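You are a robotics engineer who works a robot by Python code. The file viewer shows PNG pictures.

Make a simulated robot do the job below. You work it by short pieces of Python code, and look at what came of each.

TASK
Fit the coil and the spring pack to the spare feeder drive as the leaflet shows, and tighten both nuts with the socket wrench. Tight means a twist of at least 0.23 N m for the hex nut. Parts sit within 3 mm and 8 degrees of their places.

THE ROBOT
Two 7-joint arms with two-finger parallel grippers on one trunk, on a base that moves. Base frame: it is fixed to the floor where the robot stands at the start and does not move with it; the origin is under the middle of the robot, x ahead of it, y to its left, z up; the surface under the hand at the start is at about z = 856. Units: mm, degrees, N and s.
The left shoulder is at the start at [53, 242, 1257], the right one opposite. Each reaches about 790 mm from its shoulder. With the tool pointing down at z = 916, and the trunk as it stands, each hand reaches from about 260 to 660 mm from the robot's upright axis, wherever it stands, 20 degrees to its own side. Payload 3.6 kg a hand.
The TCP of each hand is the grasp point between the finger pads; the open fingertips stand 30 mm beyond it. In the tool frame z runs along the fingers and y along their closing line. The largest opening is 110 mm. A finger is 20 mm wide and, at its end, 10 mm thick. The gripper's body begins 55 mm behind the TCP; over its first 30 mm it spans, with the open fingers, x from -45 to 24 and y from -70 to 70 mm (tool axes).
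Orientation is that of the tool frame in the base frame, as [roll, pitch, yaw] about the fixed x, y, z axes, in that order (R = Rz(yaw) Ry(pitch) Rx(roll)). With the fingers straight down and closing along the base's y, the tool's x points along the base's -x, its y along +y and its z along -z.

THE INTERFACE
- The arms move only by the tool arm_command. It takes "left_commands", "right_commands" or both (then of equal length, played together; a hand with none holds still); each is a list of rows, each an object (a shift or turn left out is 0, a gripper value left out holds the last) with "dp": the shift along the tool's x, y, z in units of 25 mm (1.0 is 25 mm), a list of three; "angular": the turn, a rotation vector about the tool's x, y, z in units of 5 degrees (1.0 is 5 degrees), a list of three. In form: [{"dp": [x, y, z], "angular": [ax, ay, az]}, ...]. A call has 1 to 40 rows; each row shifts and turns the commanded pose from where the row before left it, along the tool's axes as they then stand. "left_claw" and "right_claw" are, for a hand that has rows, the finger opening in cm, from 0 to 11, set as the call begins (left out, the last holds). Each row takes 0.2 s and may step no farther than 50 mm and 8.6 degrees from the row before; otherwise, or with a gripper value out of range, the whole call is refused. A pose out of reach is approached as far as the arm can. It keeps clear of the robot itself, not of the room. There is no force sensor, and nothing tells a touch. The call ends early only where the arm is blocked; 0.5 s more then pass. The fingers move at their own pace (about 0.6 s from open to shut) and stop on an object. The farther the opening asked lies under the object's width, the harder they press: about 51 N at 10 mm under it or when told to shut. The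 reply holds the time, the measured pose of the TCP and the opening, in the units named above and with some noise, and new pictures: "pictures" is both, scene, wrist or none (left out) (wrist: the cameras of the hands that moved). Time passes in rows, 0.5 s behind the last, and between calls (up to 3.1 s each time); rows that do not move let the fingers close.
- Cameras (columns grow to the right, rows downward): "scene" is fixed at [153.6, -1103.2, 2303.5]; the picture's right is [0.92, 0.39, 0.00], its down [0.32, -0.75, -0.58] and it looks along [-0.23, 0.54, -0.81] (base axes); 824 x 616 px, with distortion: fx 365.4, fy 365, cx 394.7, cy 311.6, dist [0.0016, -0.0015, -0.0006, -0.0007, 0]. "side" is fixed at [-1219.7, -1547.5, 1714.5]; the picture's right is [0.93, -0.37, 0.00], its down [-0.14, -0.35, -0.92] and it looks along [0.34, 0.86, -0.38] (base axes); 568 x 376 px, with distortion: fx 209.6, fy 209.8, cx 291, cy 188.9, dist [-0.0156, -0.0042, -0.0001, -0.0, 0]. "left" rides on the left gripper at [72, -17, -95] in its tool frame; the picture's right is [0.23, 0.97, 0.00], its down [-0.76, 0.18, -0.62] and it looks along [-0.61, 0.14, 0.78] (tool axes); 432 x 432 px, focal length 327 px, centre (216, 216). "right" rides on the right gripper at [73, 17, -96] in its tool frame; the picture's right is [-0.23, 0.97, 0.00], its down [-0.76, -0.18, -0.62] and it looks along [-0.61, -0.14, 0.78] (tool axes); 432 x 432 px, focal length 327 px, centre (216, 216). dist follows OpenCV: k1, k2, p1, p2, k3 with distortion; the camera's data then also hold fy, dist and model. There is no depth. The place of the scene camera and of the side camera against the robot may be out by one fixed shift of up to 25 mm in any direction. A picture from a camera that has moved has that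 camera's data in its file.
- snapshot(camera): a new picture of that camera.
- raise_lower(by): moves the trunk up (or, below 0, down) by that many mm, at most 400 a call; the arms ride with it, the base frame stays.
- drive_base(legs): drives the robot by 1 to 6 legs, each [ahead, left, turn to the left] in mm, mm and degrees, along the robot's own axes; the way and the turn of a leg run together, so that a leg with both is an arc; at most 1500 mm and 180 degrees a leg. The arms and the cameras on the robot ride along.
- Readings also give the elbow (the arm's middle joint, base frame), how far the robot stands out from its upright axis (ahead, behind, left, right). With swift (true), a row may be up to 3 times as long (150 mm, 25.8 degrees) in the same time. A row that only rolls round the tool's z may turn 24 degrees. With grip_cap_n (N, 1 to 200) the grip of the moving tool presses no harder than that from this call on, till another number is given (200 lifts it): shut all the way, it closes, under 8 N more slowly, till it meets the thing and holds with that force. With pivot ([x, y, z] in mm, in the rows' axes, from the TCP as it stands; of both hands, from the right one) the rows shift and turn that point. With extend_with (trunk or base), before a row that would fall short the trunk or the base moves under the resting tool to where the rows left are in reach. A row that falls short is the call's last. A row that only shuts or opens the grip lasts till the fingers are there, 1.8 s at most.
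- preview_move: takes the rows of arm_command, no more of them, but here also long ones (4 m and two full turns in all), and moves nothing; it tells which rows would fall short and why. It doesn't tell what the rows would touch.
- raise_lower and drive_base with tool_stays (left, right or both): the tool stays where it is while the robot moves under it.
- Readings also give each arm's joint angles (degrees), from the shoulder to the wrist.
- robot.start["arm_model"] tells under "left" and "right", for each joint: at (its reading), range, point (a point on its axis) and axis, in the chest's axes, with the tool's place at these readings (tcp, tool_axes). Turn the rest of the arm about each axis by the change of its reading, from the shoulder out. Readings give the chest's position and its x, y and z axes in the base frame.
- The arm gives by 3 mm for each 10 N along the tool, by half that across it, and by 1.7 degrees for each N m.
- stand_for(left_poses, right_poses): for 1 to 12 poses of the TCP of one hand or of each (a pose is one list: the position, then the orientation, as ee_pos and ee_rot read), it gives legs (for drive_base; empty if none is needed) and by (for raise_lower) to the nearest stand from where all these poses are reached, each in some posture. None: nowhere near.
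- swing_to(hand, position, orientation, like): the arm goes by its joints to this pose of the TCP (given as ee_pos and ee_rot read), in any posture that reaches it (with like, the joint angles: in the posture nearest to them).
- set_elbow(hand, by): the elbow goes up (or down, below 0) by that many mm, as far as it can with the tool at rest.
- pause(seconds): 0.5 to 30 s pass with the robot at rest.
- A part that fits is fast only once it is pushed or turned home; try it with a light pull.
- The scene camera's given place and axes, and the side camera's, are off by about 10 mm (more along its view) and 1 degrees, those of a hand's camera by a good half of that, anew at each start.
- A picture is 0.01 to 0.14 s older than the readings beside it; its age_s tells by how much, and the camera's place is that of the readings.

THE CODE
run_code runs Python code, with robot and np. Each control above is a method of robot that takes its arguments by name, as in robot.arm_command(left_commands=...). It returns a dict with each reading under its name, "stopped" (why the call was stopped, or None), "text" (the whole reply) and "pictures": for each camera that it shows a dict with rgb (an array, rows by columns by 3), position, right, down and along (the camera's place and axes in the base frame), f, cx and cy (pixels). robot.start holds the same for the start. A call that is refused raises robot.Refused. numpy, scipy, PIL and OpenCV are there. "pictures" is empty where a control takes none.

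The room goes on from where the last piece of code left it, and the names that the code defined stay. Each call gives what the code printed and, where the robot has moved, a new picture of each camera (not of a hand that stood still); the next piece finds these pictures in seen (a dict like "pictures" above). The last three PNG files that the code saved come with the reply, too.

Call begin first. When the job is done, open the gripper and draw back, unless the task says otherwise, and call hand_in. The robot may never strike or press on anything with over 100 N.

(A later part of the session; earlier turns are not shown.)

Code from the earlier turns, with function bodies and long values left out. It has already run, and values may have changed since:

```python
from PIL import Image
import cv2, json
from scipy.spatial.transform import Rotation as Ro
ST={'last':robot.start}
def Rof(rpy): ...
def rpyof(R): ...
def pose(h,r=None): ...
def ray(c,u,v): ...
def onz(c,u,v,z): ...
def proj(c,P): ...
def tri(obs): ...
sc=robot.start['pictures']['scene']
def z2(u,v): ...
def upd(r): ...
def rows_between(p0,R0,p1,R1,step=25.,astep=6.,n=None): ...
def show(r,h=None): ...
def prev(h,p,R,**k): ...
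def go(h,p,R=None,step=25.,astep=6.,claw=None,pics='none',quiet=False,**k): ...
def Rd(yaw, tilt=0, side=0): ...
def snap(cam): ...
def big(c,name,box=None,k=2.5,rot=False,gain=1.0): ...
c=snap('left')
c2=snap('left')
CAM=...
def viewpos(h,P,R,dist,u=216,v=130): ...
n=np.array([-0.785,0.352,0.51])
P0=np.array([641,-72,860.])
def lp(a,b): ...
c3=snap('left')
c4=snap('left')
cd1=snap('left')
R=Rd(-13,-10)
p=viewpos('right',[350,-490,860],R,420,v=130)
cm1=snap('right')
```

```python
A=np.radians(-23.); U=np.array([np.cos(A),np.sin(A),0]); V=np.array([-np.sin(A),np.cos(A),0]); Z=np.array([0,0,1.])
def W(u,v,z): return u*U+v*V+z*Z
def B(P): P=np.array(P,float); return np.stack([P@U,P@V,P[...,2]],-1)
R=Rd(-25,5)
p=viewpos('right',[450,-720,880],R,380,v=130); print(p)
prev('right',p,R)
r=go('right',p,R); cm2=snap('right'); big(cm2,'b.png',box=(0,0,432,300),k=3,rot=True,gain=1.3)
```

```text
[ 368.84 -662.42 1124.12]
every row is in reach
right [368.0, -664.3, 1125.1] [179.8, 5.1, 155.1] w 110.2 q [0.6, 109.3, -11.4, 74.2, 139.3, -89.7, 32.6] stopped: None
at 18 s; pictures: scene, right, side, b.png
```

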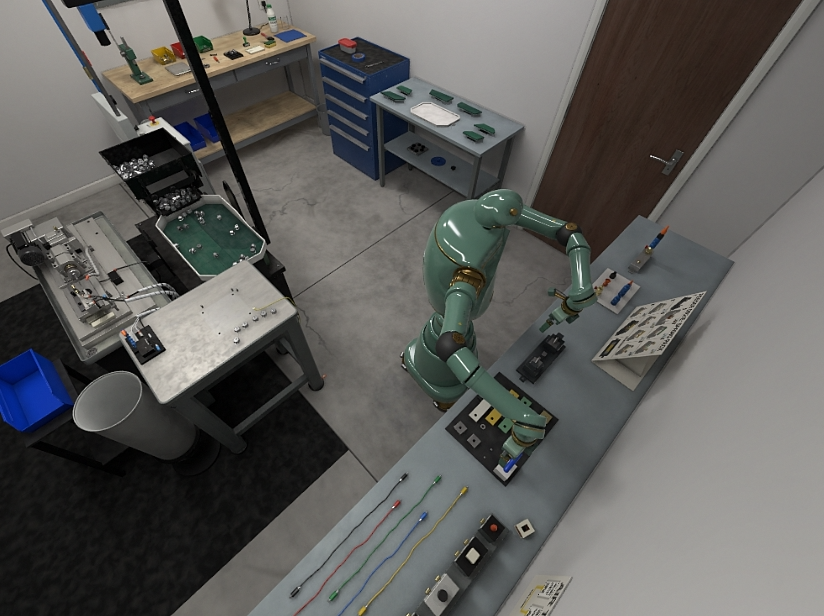

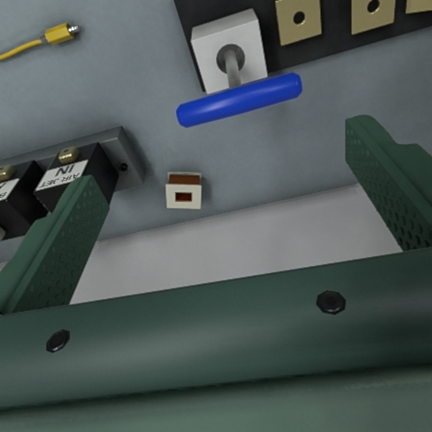

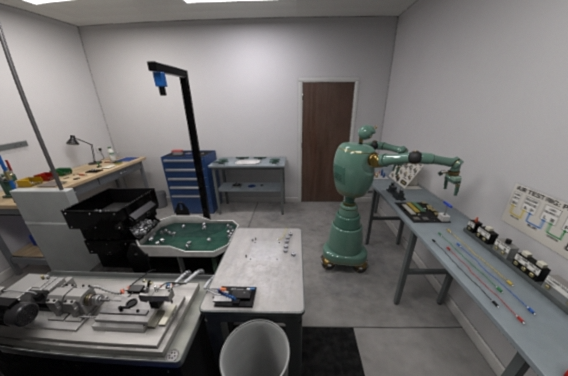

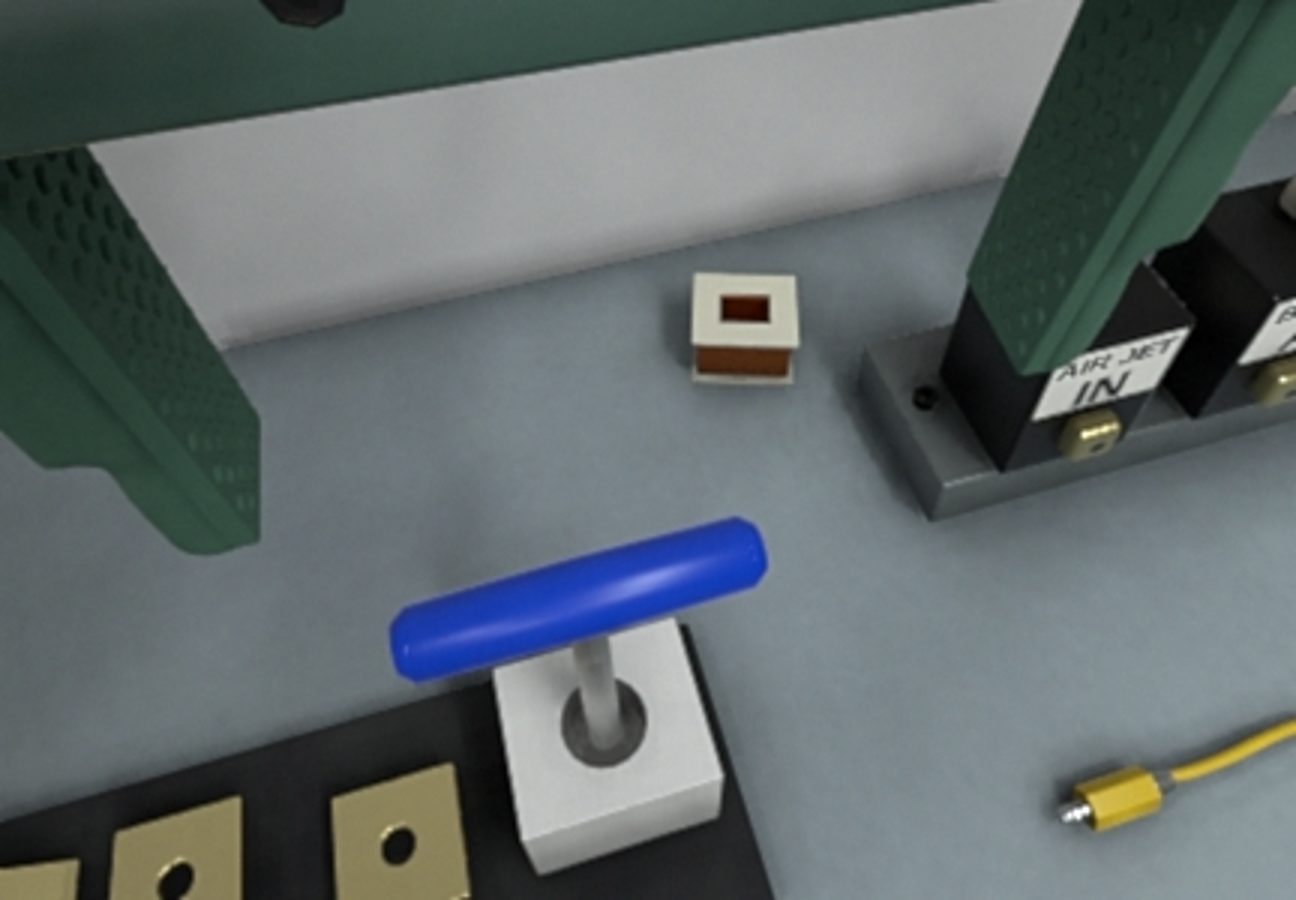

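```python
print('coil',B(onz(cm2,183.5,197,885)))
print('wrench handle',B(tri([(cm2,301,82),(cm1,129,262)])[0]), tri([(cm2,301,82),(cm1,129,262)])[1])
print('socket',B(tri([(cm2,230.5,59),(cm1,114,222)])[0]))
print('shim4',B(tri([(cm2,299.5,18),(cm1,168,205)])[0]),tri([(cm2,299.5,18),(cm1,168,205)])[1])
for nme,(u,v) in dict(s1=(318.5,203),s2=(254,207),s3=(216.5,209.5),g1=(317.5,137),g2=(205.5,143),y1=(312.5,91),y2=(193,98),w1=(282,40.5),w2=(156.5,49),n1=(242,173.5),n2=(154,95),p1=(98,107.5),p2=(84.5,44)).items():
    print(nme,B(onz(cm1,u,v,872)))
for nme,(u,v,z) in dict(sA=(115,157,920),sB=(259,160,920),core=(189,153,900),edge=(200,8,856)).items(): print(nme,B(onz(cd1,u,v,z)))
def pl(p,R): return [float(x) for x in list(p)+list(rpyof(R))]
rp=[pl(W(765,-575,900),Rd(-35)),pl(W(625,-470,980),Rd(-23)),pl(W(620,-190,890),Rd(-23)),pl(W(410,-460,890),Rd(-23)),pl(W(455,110,950),Rd(-23+90)),pl(W(455,-40,950),Rd(-23+90)),pl(W(455,110,1080),Rd(-23))]
print(robot.stand_for(right_poses=rp))
print(robot.stand_for(right_poses=rp[1:]))
```

```text
coil [ 774.13 -552.97  885.  ]
wrench handle [ 619.85 -407.41  985.28] [array([1.3, 2. ]), array([-0.6, -1.4])]
socket [ 621.93 -453.45  893.56]
shim4 [ 611.81 -383.82  868.14] [array([0.7, 1. ]), array([-0.4, -0.7])]
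s1 [ 613.86 -181.18  872.  ]
s2 [ 617.36 -266.32  872.  ]
s3 [ 619.72 -317.01  872.  ]
g1 [ 525.26 -191.19  872.  ]
g2 [ 527.53 -326.12  872.  ]
y1 [ 472.75 -201.88  872.  ]
y2 [ 474.5  -337.16  872.  ]
w1 [ 420.9  -238.31  872.  ]
w2 [ 422.55 -372.55  872.  ]
n1 [ 568.81 -281.93  872.  ]
n2 [ 469.32 -381.86  872.  ]
p1 [ 480.37 -450.25  872.  ]
p2 [ 414.05 -450.22  872.  ]
sA [463.5  -32.94 920.  ]
sB [461.16  99.31 920.  ]
core [463.56  33.62 900.  ]
edge [340.5   40.59 856.  ]
{'stopped': None, 'text': 'legs: [[75.0, -225.0, 0.0], [0.0, 0.0, 15.0]]\nby: 100.0', 'legs': [[75.0, -225.0, 0.0], [0.0, 0.0, 15.0]], 'by': 100.0, 'pictures': {}}
{'stopped': None, 'text': 'legs: [[150.0, -75.0, 0.0]]\nby: 100.0', 'legs': [[150.0, -75.0, 0.0]], 'by': 100.0, 'pictures': {}}
at 18 s; pictures: scene, side
```

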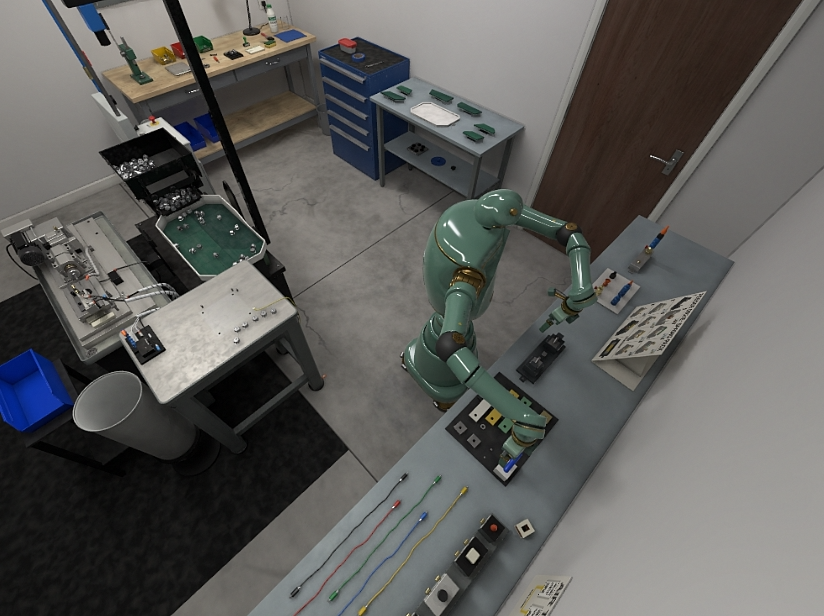

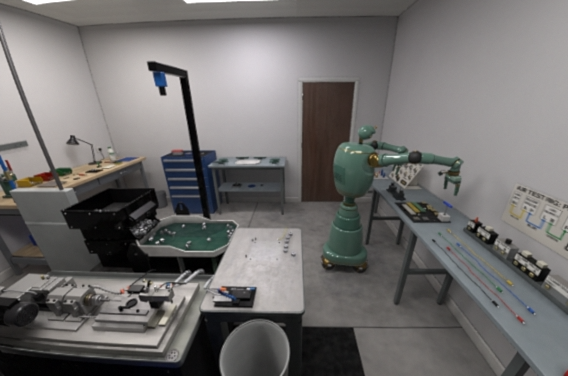

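```python
sd=seen['side']
big(sd,'a.png',box=(300,110,500,330),k=5,gain=1.4)
for nme,(u,v) in dict(leg1=(396,304),leg2=(366,245),wheelR=(360,271),wheelL=(327,270)).items(): print(nme,B(onz(sd,u,v,0)))
r=robot.snapshot(camera='right'); print(r.keys()); print(r['text'])
for i in range(4):
    r=upd(robot.pause(seconds=0.5)); show(r)
```

```text
leg1 [ 419.45 -504.85   -0.  ]
leg2 [410.71 356.42   0.  ]
wheelR [ 204.03 -101.57    0.  ]
wheelL [-156.67  -94.07    0.  ]
dict_keys(['stopped', 'text', 'taken', 'pictures'])
taken
left [405.5, -118.4, 1103.4] [-179.9, -10.0, 147.0] w 109.9 q [104.1, -13.5, -95.1, 65.4, 146.2, -115.2, 83.5] stopped: None
right [367.1, -663.5, 1126.0] [179.8, 5.1, 155.1] w 110.2 q [0.7, 109.3, -11.5, 74.4, 139.3, -89.7, 32.7] stopped: None
left [405.5, -118.4, 1103.4] [-179.9, -10.0, 147.0] w 109.9 q [104.1, -13.5, -95.1, 65.4, 146.2, -115.2, 83.5] stopped: None
right [367.1, -663.5, 1126.0] [179.8, 5.1, 155.1] w 110.2 q [0.7, 109.3, -11.5, 74.4, 139.3, -89.7, 32.7] stopped: None
left [405.5, -118.4, 1103.4] [-179.9, -10.0, 147.0] w 109.9 q [104.1, -13.5, -95.1, 65.4, 146.2, -115.2, 83.5] stopped: None
right [367.1, -663.5, 1126.0] [179.8, 5.1, 155.1] w 110.2 q [0.7, 109.3, -11.5, 74.4, 139.3, -89.7, 32.7] stopped: None
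left [405.5, -118.4, 1103.4] [-179.9, -10.0, 147.0] w 109.9 q [104.1, -13.5, -95.1, 65.4, 146.2, -115.2, 83.5] stopped: None
right [367.1, -663.5, 1125.9] [179.8, 5.1, 155.1] w 110.2 q [0.7, 109.3, -11.5, 74.4, 139.3, -89.7, 32.7] stopped: None
at 20 s; pictures: scene, side, a.png
```

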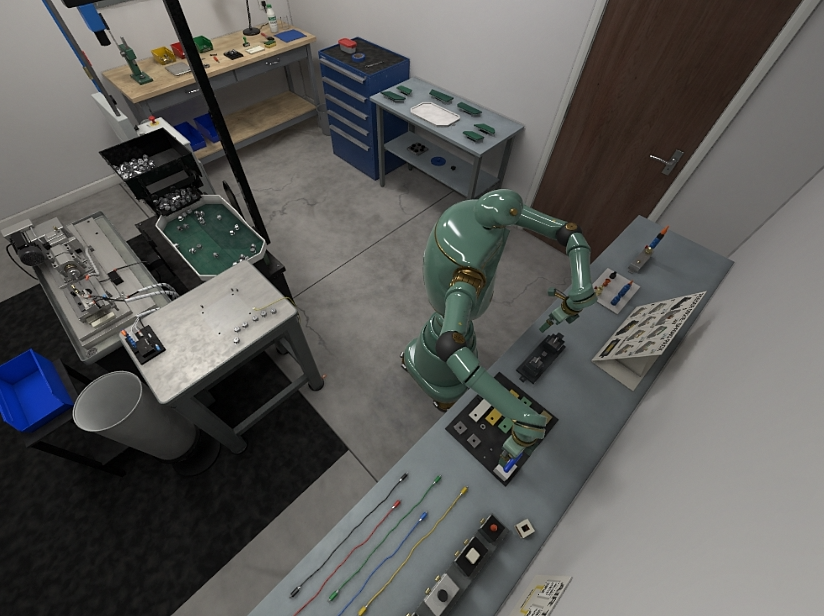

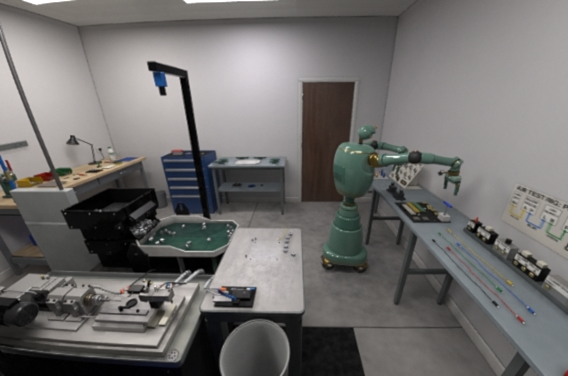

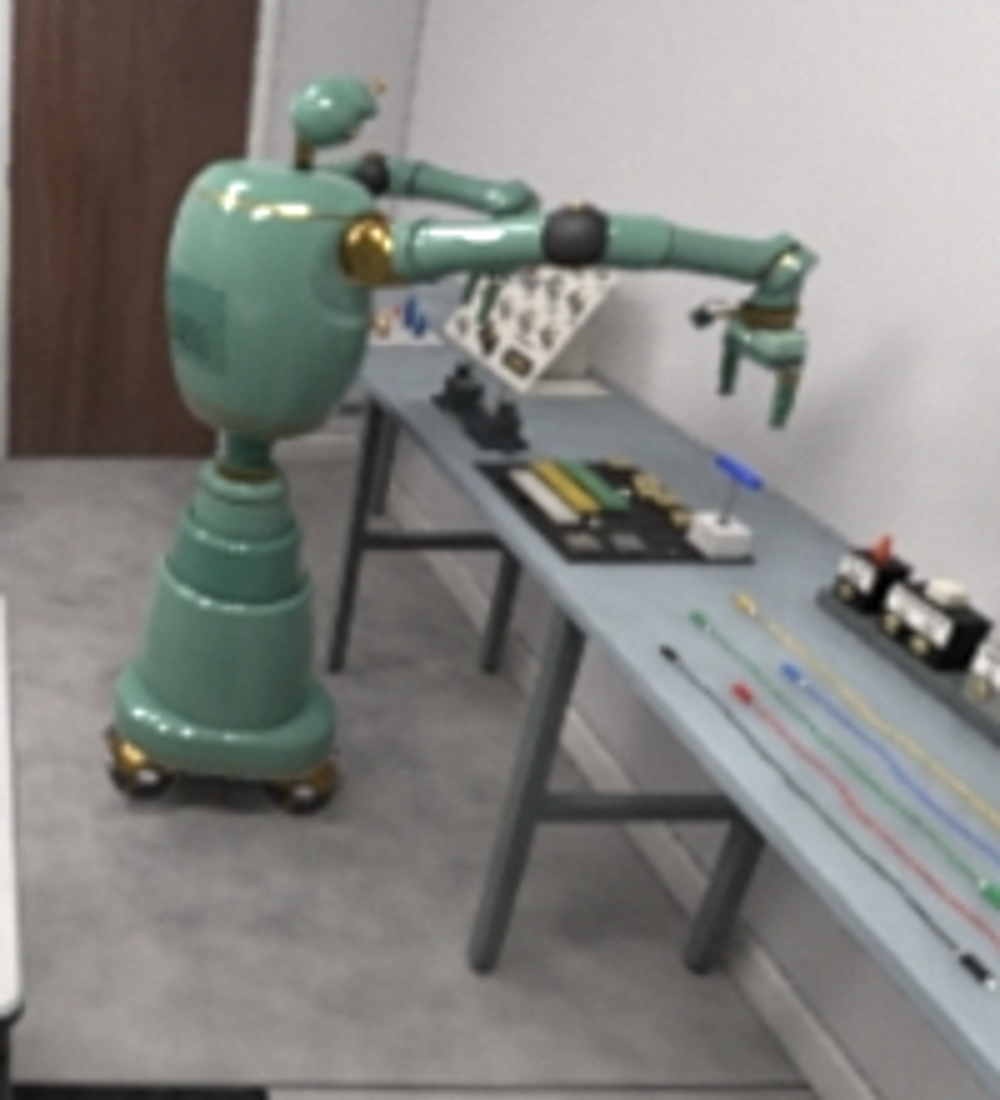

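```python
def settle(t=0.6):
    return upd(robot.pause(seconds=t))
r=go('right',[330,-400,1150],Rd(-13,0))
r=go('left',[420,100,1130],Rd(-33,0))
r=upd(robot.drive_base(legs=[[40,-180,0]])); print(r['text'])
```

```text
right [331.3, -395.0, 1150.0] [-179.8, -0.1, 166.6] w 110.2 q [6.1, 127.3, -6.1, 125.3, 141.7, -78.2, 62.1] stopped: None
left [419.8, 100.4, 1129.6] [-179.7, 0.1, 146.8] w 109.9 q [106.4, 30.8, -91.6, 108.5, 136.4, -110.4, 80.3] stopped: None
time_s: 27.7
left_ee_pos: [459.1, -82.6, 1128.8]
left_ee_rot: [-179.7, 0.0, 146.8]
left_grip_width: 109.9
left_joint angles: [106.3, 30.7, -91.6, 108.3, 136.3, -110.4, 80.2]
left_elbow: [372.1, 195.0, 1307.5]
right_ee_pos: [369.9, -576.7, 1149.2]
right_ee_rot: [-179.9, -0.1, 166.5]
right_grip_width: 110.2
right_joint angles: [6.4, 127.1, -6.3, 125.2, 142.0, -78.4, 61.9]
right_elbow: [117.3, -673.6, 1440.7]
trunk travel left (down, up): [-371.0, 392.0]
robot x, y, heading: [39.7, -182.2, 0.1]
stands out: [478.0, 317.0, 435.0, 569.0]
chest position: [72.6, -181.4, 1257.8]
chest axes: [[0.9958, -0.0019, -0.0915], [0.0018, 1.0, -0.0003], [0.0915, 0.0001, 0.9958]]
at 28 s; pictures: scene, right, left, side
```

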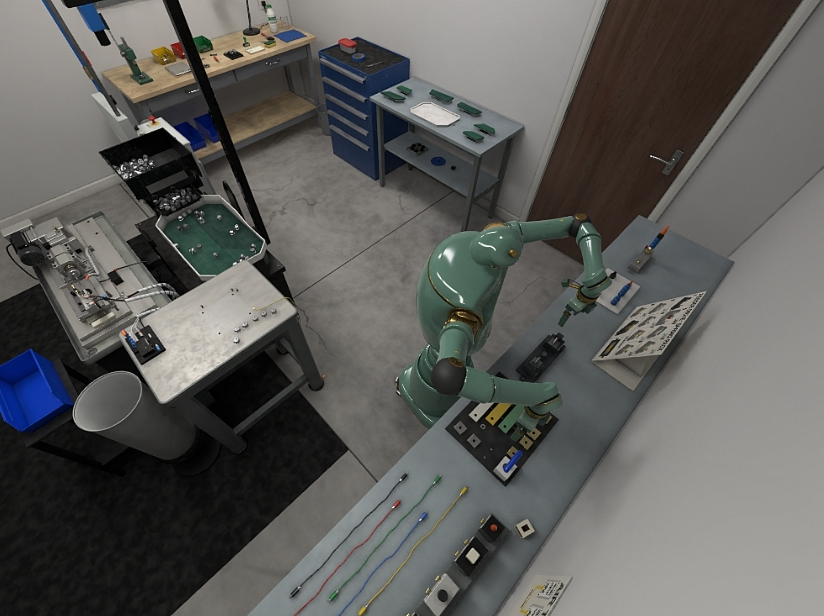

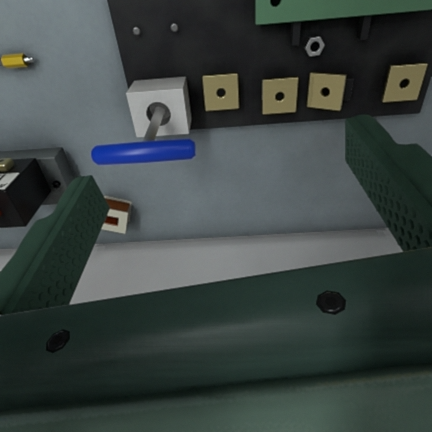

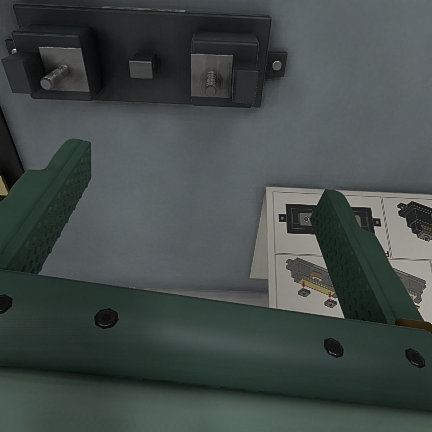

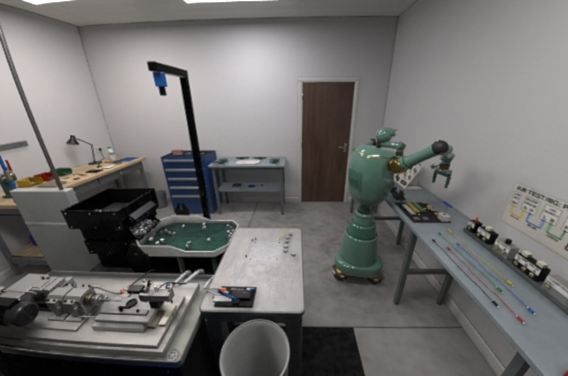

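```python
def rd(h,r=None):
    r=r or ST['last']; return np.array(r[h+'_ee_pos']),np.array(r[h+'_ee_rot'])
print(rd('right',settle(1)))
for i in range(3):
    r=upd(robot.arm_command(right_commands=[{'dp':[0,0,0]}],pictures='none')); print(r['time_s'],rd('right',r),rd('right',settle(1)))
for i in range(4):
    r=upd(robot.arm_command(right_commands=[{'dp':[0.012,0,0]}],pictures='none')); print(r['time_s'],rd('right',r),rd('right',settle(1)))
for s_ in (1,-1,1,-1):
    r=upd(robot.arm_command(right_commands=[{'dp':[0,s_*1.,0]}]*3,pictures='none')); print(r['time_s'],rd('right',r),rd('right',settle(1)),ST['last']['chest position'])
```

```text
(array([ 370., -577., 1149.]), array([-179.9,   -0.1,  166.5]))
29.0 (array([ 370. , -577.1, 1149. ]), array([-179.9,   -0.1,  166.5])) (array([ 370. , -577.1, 1149. ]), array([-179.9,   -0.1,  166.5]))
30.3 (array([ 370. , -577.1, 1149. ]), array([-179.9,   -0.1,  166.5])) (array([ 370. , -577.1, 1149. ]), array([-179.9,   -0.1,  166.5]))
31.6 (array([ 370. , -577.1, 1149. ]), array([-179.9,   -0.1,  166.5])) (array([ 370. , -577.1, 1149. ]), array([-179.9,   -0.1,  166.5]))
32.9 (array([ 370. , -577.1, 1149. ]), array([-179.9,   -0.1,  166.5])) (array([ 370. , -577.1, 1149. ]), array([-179.9,   -0.1,  166.5]))
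34.5 (array([ 368.7, -575.9, 1150.4]), array([-179.9,   -0.1,  166.5])) (array([ 369.1, -575.9, 1150. ]), array([-179.9,   -0.1,  166.5]))
35.8 (array([ 369.1, -575.9, 1150. ]), array([-179.9,   -0.1,  166.5])) (array([ 369.1, -575.9, 1150. ]), array([-179.9,   -0.1,  166.5]))
37.3 (array([ 367.2, -576.1, 1149.7]), array([-179.9,   -0.1,  166.5])) (array([ 367.2, -576. , 1149.7]), array([-179.9,   -0.1,  166.5]))
39.5 (array([ 386.2, -506.5, 1147.7]), array([-179.8,   -0.1,  166.4])) (array([ 386.4, -506.4, 1147.8]), array([-179.9,   -0.1,  166.5])) [72.2, -180.2, 1257.0]
41.5 (array([ 368. , -576.8, 1147.6]), array([179.9,  -0.1, 166.5])) (array([ 367.8, -577.2, 1147.2]), array([-179.8,   -0.2,  166.5])) [72.3, -180.2, 1257.0]
43.6 (array([ 386.3, -505.4, 1150.2]), array([-179.8,   -0.2,  166.4])) (array([ 386.5, -505.2, 1150.2]), array([-179.8,   -0.2,  166.5])) [72.2, -180.2, 1257.0]
45.6 (array([ 367.1, -577.7, 1148.2]), array([179.8,   0. , 166.5])) (array([ 367.4, -577.4, 1148.4]), array([-179.9,   -0.1,  166.5])) [72.2, -180.2, 1257.2]
at 47 s; pictures: scene, side
```

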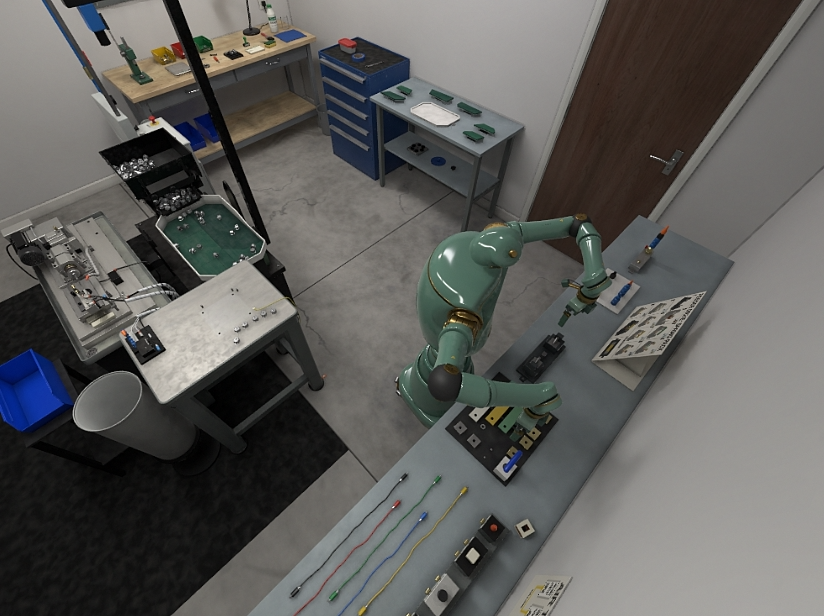

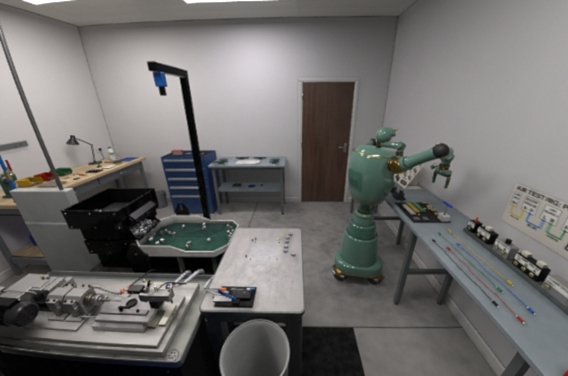

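```python
from scipy import ndimage as ndi
def blob(c,u,v,r=8,dark=True,it=3):
    g=c['rgb'].astype(float).mean(2)
    for _ in range(it):
        x0,y0=int(round(u)),int(round(v))
        if x0-r<0 or y0-r<0 or x0+r>=g.shape[1] or y0+r>=g.shape[0]: return None
        P=g[y0-r:y0+r+1,x0-r:x0+r+1]; yy,xx=np.mgrid[y0-r:y0+r+1,x0-r:x0+r+1]
        rr=np.hypot(xx-u,yy-v); ring=(rr>r-1.5)&(rr<=r)
        bg=np.median(P[ring]); lo=P[rr<r-1].min() if dark else P[rr<r-1].max()
        w=np.clip(((bg-P)/(bg-lo+1e-6)-0.25)/0.5,0,1)*(rr<=r-0.5)
        if w.sum()<3: return None
        u,v=(w*xx).sum()/w.sum(),(w*yy).sum()/w.sum()
    return np.array([u,v,np.sqrt(w.sum()/np.pi),bg-lo])
c=snap('right')
pts=[(220,92),(279,96),(325,92),(404,84)]
def meas(c): 
    global pts
    b=np.array([blob(c,u,v,r=9)[:2] for u,v in pts]); pts=[tuple(x) for x in b]; return b
b0=meas(c); P_=[onz(c,u,v,870) for u,v in b0]; print(b0)
for i in range(10):
    d=[0,0.012,0] if i<5 else [0,-0.012,0]
    r=upd(robot.arm_command(right_commands=[{'dp':d}],pictures='none')); settle(0.7); c=snap('right'); b=meas(c)
    print(i,rd('right')[0],c['position'],'img',(b-b0).mean(0),'pred',(proj(c,P_)-b0).mean(0))
```

```text
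[[221.91  94.17]
 [280.66  97.82]
 [326.39  93.35]
 [405.58  84.86]]
0 [ 368.  -577.4 1148. ] [ 301.7 -543.2 1243.5] img [-0.8  -0.22] pred [-0.7  -1.41]
1 [ 367.6 -578.  1148.2] [ 302.2 -543.3 1244. ] img [-0.91 -0.77] pred [-0.84 -2.04]
2 [ 369.3 -575.3 1148.9] [ 301.1 -543.1 1245.1] img [-1.72 -0.67] pred [-0.59 -0.8 ]
3 [ 369.4 -575.3 1148.8] [ 301.1 -543.1 1245.1] img [-1.75 -0.67] pred [-0.63 -0.79]
4 [ 369.4 -575.3 1148.9] [ 301.1 -543.1 1245.1] img [-1.74 -0.68] pred [-0.63 -0.8 ]
5 [ 369.4 -575.3 1148.9] [ 301.1 -543.1 1245.1] img [-1.76 -0.67] pred [-0.63 -0.79]
6 [ 369.4 -575.3 1148.9] [ 301.1 -543.1 1245.1] img [-1.74 -0.69] pred [-0.63 -0.79]
7 [ 369.4 -575.3 1148.9] [ 301.1 -543.1 1245.1] img [-1.74 -0.68] pred [-0.63 -0.79]
8 [ 367.5 -576.6 1149.7] [ 300.7 -543.6 1245.6] img [-1.23 -0.66] pred [-0.2  -0.78]
9 [ 367.5 -576.6 1149.7] [ 301.6 -543.4 1244.6] img [-1.24 -0.68] pred [-0.33 -1.02]
at 57 s; pictures: scene, side
```

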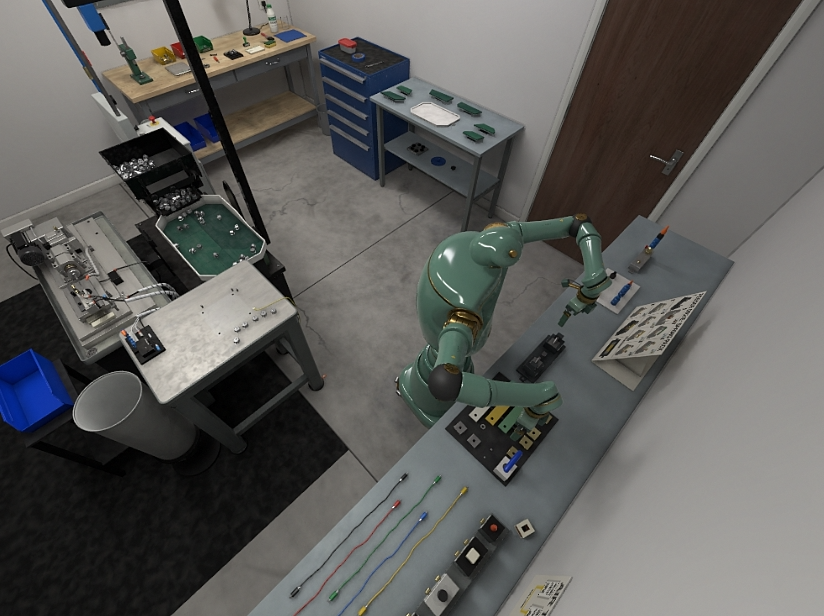

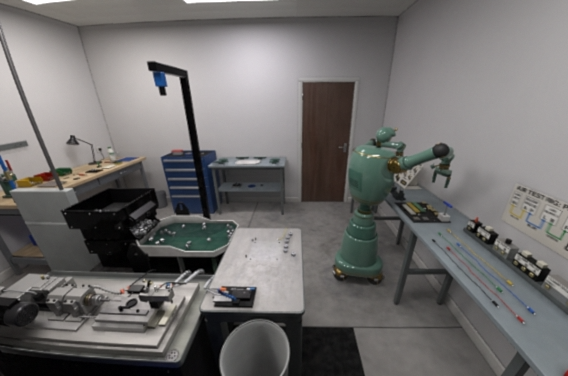

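```python
CMD={h:pose(h) for h in ('left','right')}
LOG=[]
def resync(h): CMD[h]=pose(h)
def go(h,p,R=None,step=25.,astep=6.,claw=None,pics='none',quiet=False,wait=0.6,n=None,**k):
    p0,R0=CMD[h]
    if R is None: R=R0
    p=np.array(p,float)
    rows=rows_between(p0,R0,p,R,step,astep,n)
    ok=True
    while rows:
        a={h+'_commands':rows[:40]}; rows=rows[40:]
        if claw is not None: a[h+'_claw']=claw
        r=upd(robot.arm_command(pictures=pics if not rows else 'none',**a,**k))
        txt=r['text']
        extra=[l for l in txt.split('\n') if l.split(':')[0] not in KNOWN]
        if extra: print('NOTE',extra)
        if r['stopped'] or extra: ok=False; print('STOPPED',r['stopped']); break
    if wait: r=settle(wait)
    CMD[h]=(p,R)
    pm,Rm=pose(h); e=B(pm-p); er=np.degrees(Ro.from_matrix(Rm@R.T).as_rotvec())
    LOG.append((h,p,R,pm,Rm))
    if not ok and np.linalg.norm(e)>5: resync(h); print('resync')
    if not quiet: print(h,'B',B(pm),'err',e,'rerr',B(er),'w',r[h+'_grip_width'],'q',r[h+'_joint angles'])
    return r
KNOWN={l.split(':')[0] for l in robot.start['text'].split('\n')}
def Rb(yaw,tilt=0,side=0): return Rd(yaw-23,tilt,side)
def shot(h,tag=''):
    c=snap(h); c['h']=h; c['cmd']=CMD[h]; c['meas']=pose(h); c['tag']=tag; c['w']=ST['last'][h+'_grip_width']; SHOTS.append(c); c['id']=len(SHOTS)-1; return c
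SHOTS=[]
def sheet(cs,name,cols=3,gain=1.2,box=(0,0,432,300),k=1.0):
    ims=[Image.fromarray(np.clip(c['rgb']*gain,0,255).astype(np.uint8)).crop(box) for c in cs]
    ims=[i.resize((int(i.width*k),int(i.height*k)),Image.BICUBIC) for i in ims]
    w,h=ims[0].size; rows=(len(ims)+cols-1)//cols
    S=Image.new('RGB',(w*cols,h*rows))
    for i,m in enumerate(ims): S.paste(m,((i%cols)*w,(i//cols)*h))
    S.save(name)
cal=[]
for (yaw,tilt,tgt,dist) in [(10,-12,(510,-310),380),(45,-10,(510,-310),360),(90,-10,(510,-330),360),(90,5,(510,-290),330),(90,-10,(480,-280),250),(45,-5,(520,-260),240),(10,-5,(540,-270),260),(-40,-5,(520,-280),300),(-75,-10,(520,-300),350)]:
    R=Rb(yaw,tilt); p=viewpos('right',W(*tgt,870),R,dist,v=125); print(B(p))
```

```text
[ 490.28 -296.46 1133.17]
[ 483.88 -314.93 1112.96]
[ 495.02 -351.95 1112.96]
[ 497.68 -360.32 1072.47]
[ 474.79 -278.37 1005.96]
[ 511.82 -262.07  996.08]
[ 525.93 -266.29 1015.09]
[ 506.94 -256.44 1053.1 ]
[ 528.49 -277.22 1103.23]
at 57 s; pictures: none, as the robot has not moved
```

```python
go('left',W(430,170,1130),Rb(-10,0))
for (yaw,tilt,tgt,dist) in [(10,-12,(510,-310),380),(45,-10,(510,-310),360),(90,-10,(510,-330),360),(90,5,(510,-290),330),(90,-10,(480,-280),250),(45,-5,(520,-260),240),(10,-5,(540,-270),260),(-40,-5,(520,-280),300),(-65,-10,(520,-300),350)]:
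    R=Rb(yaw,tilt); p=viewpos('right',W(*tgt,870),R,dist,v=125)
    r=go('right',p,R); cal.append(shot('right'))
    if r['stopped']: break
sheet(cal,'a.png')
```

```text
NOTE ["left joints allow a turn about the tool's z of: [280.0, -130.0]"]
STOPPED None
left B [ 430.1   170.18 1129.7 ] err [ 0.1   0.18 -0.3 ] rerr [-0.28  0.15 -0.2 ] w 109.9 q [106.4, 42.6, -91.6, 112.4, 137.0, -112.6, 73.7]
NOTE ["right joints allow a turn about the tool's z of: [110.0, -280.0]"]
STOPPED None
right B [ 491.   -297.83 1133.4 ] err [ 0.72 -1.37  0.23] rerr [-0.1  -0.02  0.02] w 110.2 q [-13.0, 132.8, 16.4, 132.7, 151.5, -77.4, 77.5]
NOTE ["right joints allow a turn about the tool's z of: [130.0, -250.0]"]
STOPPED None
right B [ 485.16 -315.3  1113.9 ] err [ 1.28 -0.37  0.94] rerr [0. 0. 0.] w 110.2 q [-16.4, 126.1, 20.5, 138.1, 140.3, -84.0, 56.3]
NOTE ["right joints allow a turn about the tool's z of: [180.0, -210.0]"]
STOPPED None
right B [ 496.95 -354.07 1112.9 ] err [ 1.93 -2.12 -0.06] rerr [-0.   -0.2  -0.17] w 110.2 q [-11.9, 112.2, 20.2, 142.1, 134.3, -101.6, 22.2]
NOTE ["right joints allow a turn about the tool's z of: [150.0, -220.0]"]
STOPPED None
right B [ 498.17 -359.75 1071.6 ] err [ 0.48  0.57 -0.87] rerr [ 0.1  -0.1  -0.11] w 110.2 q [-7.3, 74.6, 20.7, 142.3, 133.6, -127.2, 26.0]
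NOTE ["right joints allow a turn about the tool's z of: [120.0, -250.0]"]
STOPPED None
right B [ 476.51 -280.08 1005.3 ] err [ 1.72 -1.7  -0.66] rerr [ 0.3 -0.  -0.2] w 110.2 q [51.6, 59.1, -57.0, 140.7, 131.4, -145.8, 65.2]
NOTE ["right joints allow a turn about the tool's z of: [90.0, -280.0]"]
STOPPED None
right B [ 513.28 -261.75  996.9 ] err [1.46 0.31 0.82] rerr [-0.21 -0.21  0.03] w 110.2 q [54.2, 60.1, -58.4, 131.4, 121.2, -128.4, 88.8]
NOTE ["right joints allow a turn about the tool's z of: [60.0, -310.0]"]
STOPPED None
right B [ 527.56 -266.23 1016.2 ] err [1.63 0.06 1.11] rerr [-0.13  0.18  0.21] w 110.2 q [59.6, 63.3, -59.9, 128.9, 124.1, -123.0, 116.7]
NOTE ["right joints allow a turn about the tool's z of: [10.0, -360.0]"]
STOPPED None
right B [ 508.5  -257.16 1052.8 ] err [ 1.56 -0.71 -0.3 ] rerr [-0.22  0.05 -0.08] w 110.2 q [71.6, 66.6, -66.4, 134.8, 127.4, -116.3, 168.2]
NOTE ["right joints allow a turn about the tool's z of: [0.0, -350.0]"]
STOPPED None
right B [ 526.36 -276.19 1102.3 ] err [ 1.96 -0.1  -0.93] rerr [-0.26  0.09  0.03] w 110.2 q [109.7, 74.6, -104.3, 131.8, 128.0, -95.5, 172.9]
at 80 s; pictures: scene, right, left, side, a.png
```

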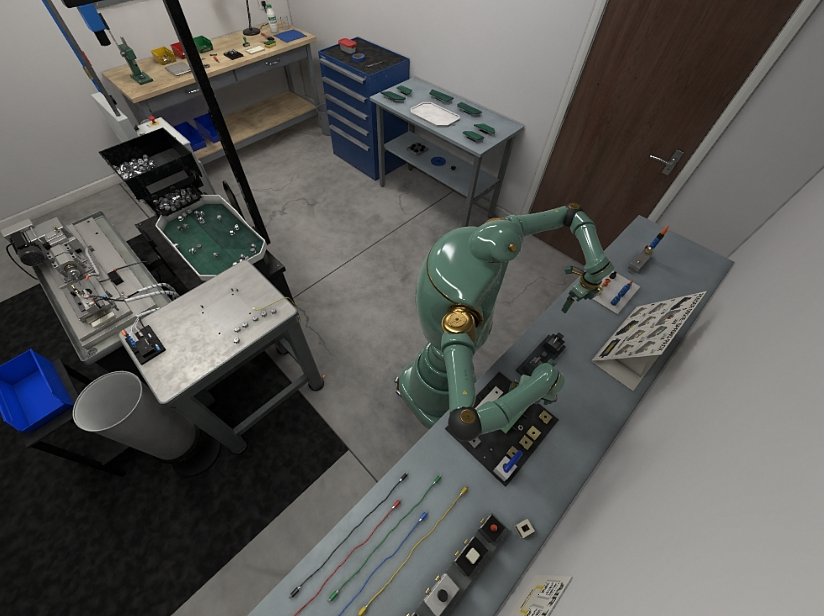

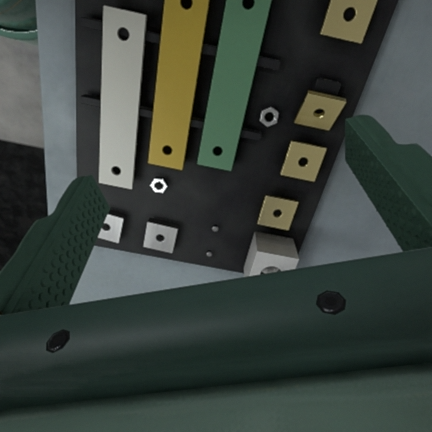

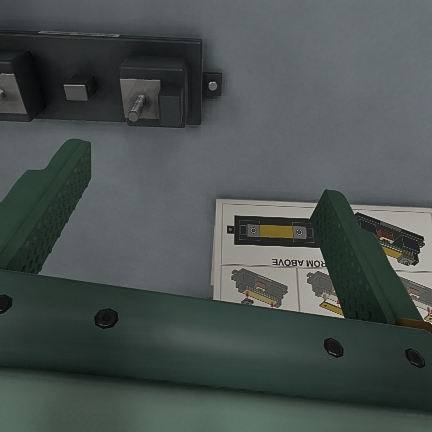

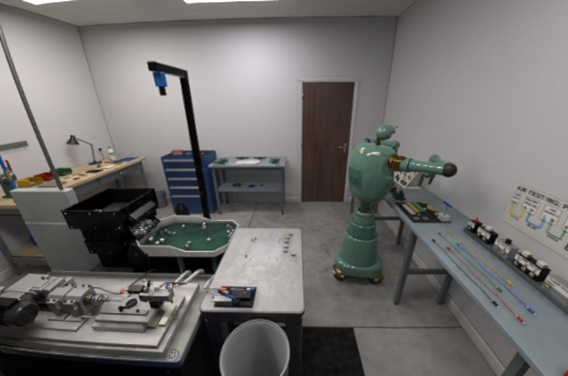

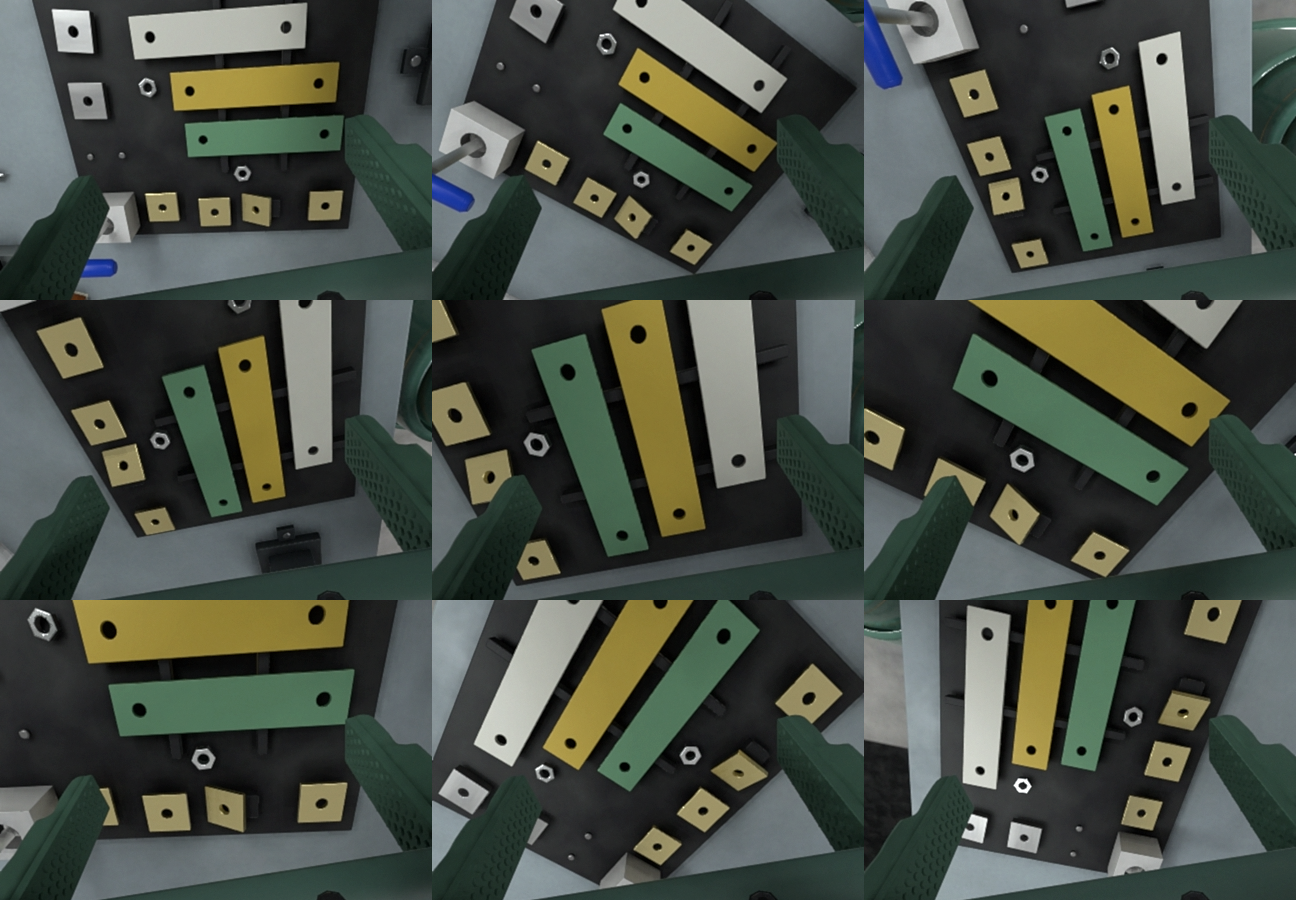

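```python
KNOWN|={"left joints allow a turn about the tool's z of","right joints allow a turn about the tool's z of"}
from scipy.optimize import least_squares
PT0=dict(s1=(613.9,-181.2,870),s2=(617.4,-266.3,870),s3=(619.7,-317,870),s4=(612,-383.8,870),g1=(525.3,-191.2,872),g2=(527.5,-326.1,872),y1=(472.8,-201.9,872),y2=(474.5,-337.2,872),w1=(420.9,-238.3,872),w2=(422.6,-372.6,872),p1=(480.4,-450.3,872),p2=(414,-450.2,872))
PT={k:W(*v) for k,v in PT0.items()}
# nominal mounts, from the start pictures
def camR(c): 
    M=np.stack([c['right'],c['down'],c['along']],1); u_,s_,vt=np.linalg.svd(M); return u_@vt
NOM={}
for h in ('left','right'):
    cs=[c for c in SHOTS if c['h']==h] 
    if not cs: cs=[shot(h)]
    NOM[h]=(np.mean([c['meas'][1].T@(c['position']-c['meas'][0]) for c in cs],0),Ro.from_matrix([c['meas'][1].T@camR(c) for c in cs]).mean().as_matrix())
    print(h,NOM[h][0],np.std([c['meas'][1].T@(c['position']-c['meas'][0]) for c in cs],0),'\n',np.round(NOM[h][1].T,4).tolist())
print([ (c['meas'][1].T@(c['position']-c['meas'][0])).round(1).tolist() for c in cal])
print([ np.degrees(Ro.from_matrix(NOM['right'][1].T@c['meas'][1].T@camR(c)).as_rotvec()).round(2).tolist() for c in cal])
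def occl(h,u,v):
    m=MASK[h]; return not(8<u<424 and 8<v<424) or m[int(v),int(u)]
MASK={}
m=np.zeros((432,432),np.uint8); cv2.fillPoly(m,[np.array([(0,265),(50,210),(80,173),(95,175),(111,207),(72,303),(396,250),(345,162),(345,118),(372,113),(432,150),(432,432),(0,432)])],1); MASK['right']=cv2.dilate(m,np.ones((15,15)))>0
m=np.zeros((432,432),np.uint8); cv2.fillPoly(m,[np.array([(0,195),(25,168),(48,165),(68,138),(92,140),(92,178),(40,275),(344,318),(310,220),(326,188),(345,192),(378,235),(432,320),(432,432),(0,432)])],1); MASK['left']=cv2.dilate(m,np.ones((15,15)))>0
def detect(c,PT,cam=None,rad=5.3,it=5):
    cam=cam or c; o={}
    for k,P in PT.items():
        u,v=proj(cam,P); d=(P-cam['position'])@cam['along']
        if d<0 or occl(c['h'],u,v): continue
        rp=rad*327/d; b=blob(c,u,v,r=int(rp*1.25+3.5),it=it)
        if b is None or b[3]<25 or not(0.6*rp<b[2]<1.25*rp): continue
        o[k]=b[:2]
    return o
def mark(c,o,name=None):
    im=c['rgb'].copy()
    for k,(u,v) in o.items(): cv2.drawMarker(im,(int(round(u)),int(round(v))),(255,0,0),cv2.MARKER_CROSS,5)
    return {'rgb':im}
for c in cal: c['obs']=detect(c,PT); print(len(c['obs']),{k:(v-proj(c,PT[k])).round(1).tolist() for k,v in list(c['obs'].items())[:5]})
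sheet([mark(c,c['obs']) for c in cal],'a.png')
```

```text
left [ 72.09 -17.05 -94.43] [0. 0. 0.] 
 [[0.2272, 0.9739, 0.0002], [-0.7623, 0.178, -0.6223], [-0.6061, 0.1412, 0.7828]]
right [ 72.83  17.65 -94.9 ] [0.72 0.51 0.83] 
 [[-0.2274, 0.9738, 0.0002], [-0.7617, -0.1777, -0.6231], [-0.6067, -0.1418, 0.7821]]
[[72.5, 17.9, -95.0], [72.3, 18.4, -94.3], [71.8, 18.5, -94.3], [73.3, 17.1, -94.6], [71.9, 17.9, -96.5], [73.3, 17.5, -94.7], [72.9, 17.3, -94.2], [73.9, 17.3, -96.3], [73.6, 17.1, -94.2]]
[[0.03, 0.01, 0.02], [0.03, 0.08, -0.11], [-0.07, 0.08, -0.02], [0.01, 0.08, -0.01], [0.02, -0.14, 0.05], [-0.07, -0.05, -0.03], [-0.09, -0.06, 0.04], [0.05, 0.08, -0.05], [0.1, -0.08, 0.12]]
12 {'s1': [-0.2, -0.4], 's2': [0.0, -0.8], 's3': [-1.1, -0.9], 's4': [-0.5, -1.5], 'g1': [-0.5, -0.8]}
10 {'s1': [1.1, -0.8], 's2': [1.1, -1.3], 's3': [0.7, -1.7], 's4': [1.5, -1.9], 'g1': [1.0, -1.7]}
10 {'s1': [0.3, -0.9], 's2': [0.2, -2.0], 's3': [0.6, -2.1], 's4': [1.5, -1.8], 'g1': [0.2, -1.9]}
9 {'s1': [0.7, -0.4], 's2': [0.5, -1.7], 's3': [1.0, -1.3], 's4': [2.3, -0.6], 'g1': [0.1, -1.8]}
8 {'s1': [-0.9, -0.3], 's2': [0.3, -1.6], 's3': [-1.0, -2.3], 'g1': [-0.5, -1.4], 'g2': [0.7, -2.6]}
5 {'s1': [-0.8, -0.3], 's2': [0.0, -1.2], 'g1': [-1.4, -1.7], 'g2': [-0.4, -2.1], 'y1': [-2.1, -1.9]}
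7 {'s1': [-0.8, 0.6], 's2': [-0.2, -0.1], 's3': [-2.1, 0.3], 'g1': [-1.4, -0.3], 'g2': [-1.1, -1.0]}
9 {'s1': [0.2, -0.3], 's2': [0.8, -1.2], 's3': [-0.6, 0.5], 's4': [-0.7, 0.1], 'g1': [0.1, -1.1]}
9 {'s1': [-0.2, -0.3], 's2': [0.8, -1.7], 's3': [-0.5, -0.1], 's4': [-0.7, -0.8], 'g2': [0.2, -1.1]}
at 80 s; pictures: a.png
```

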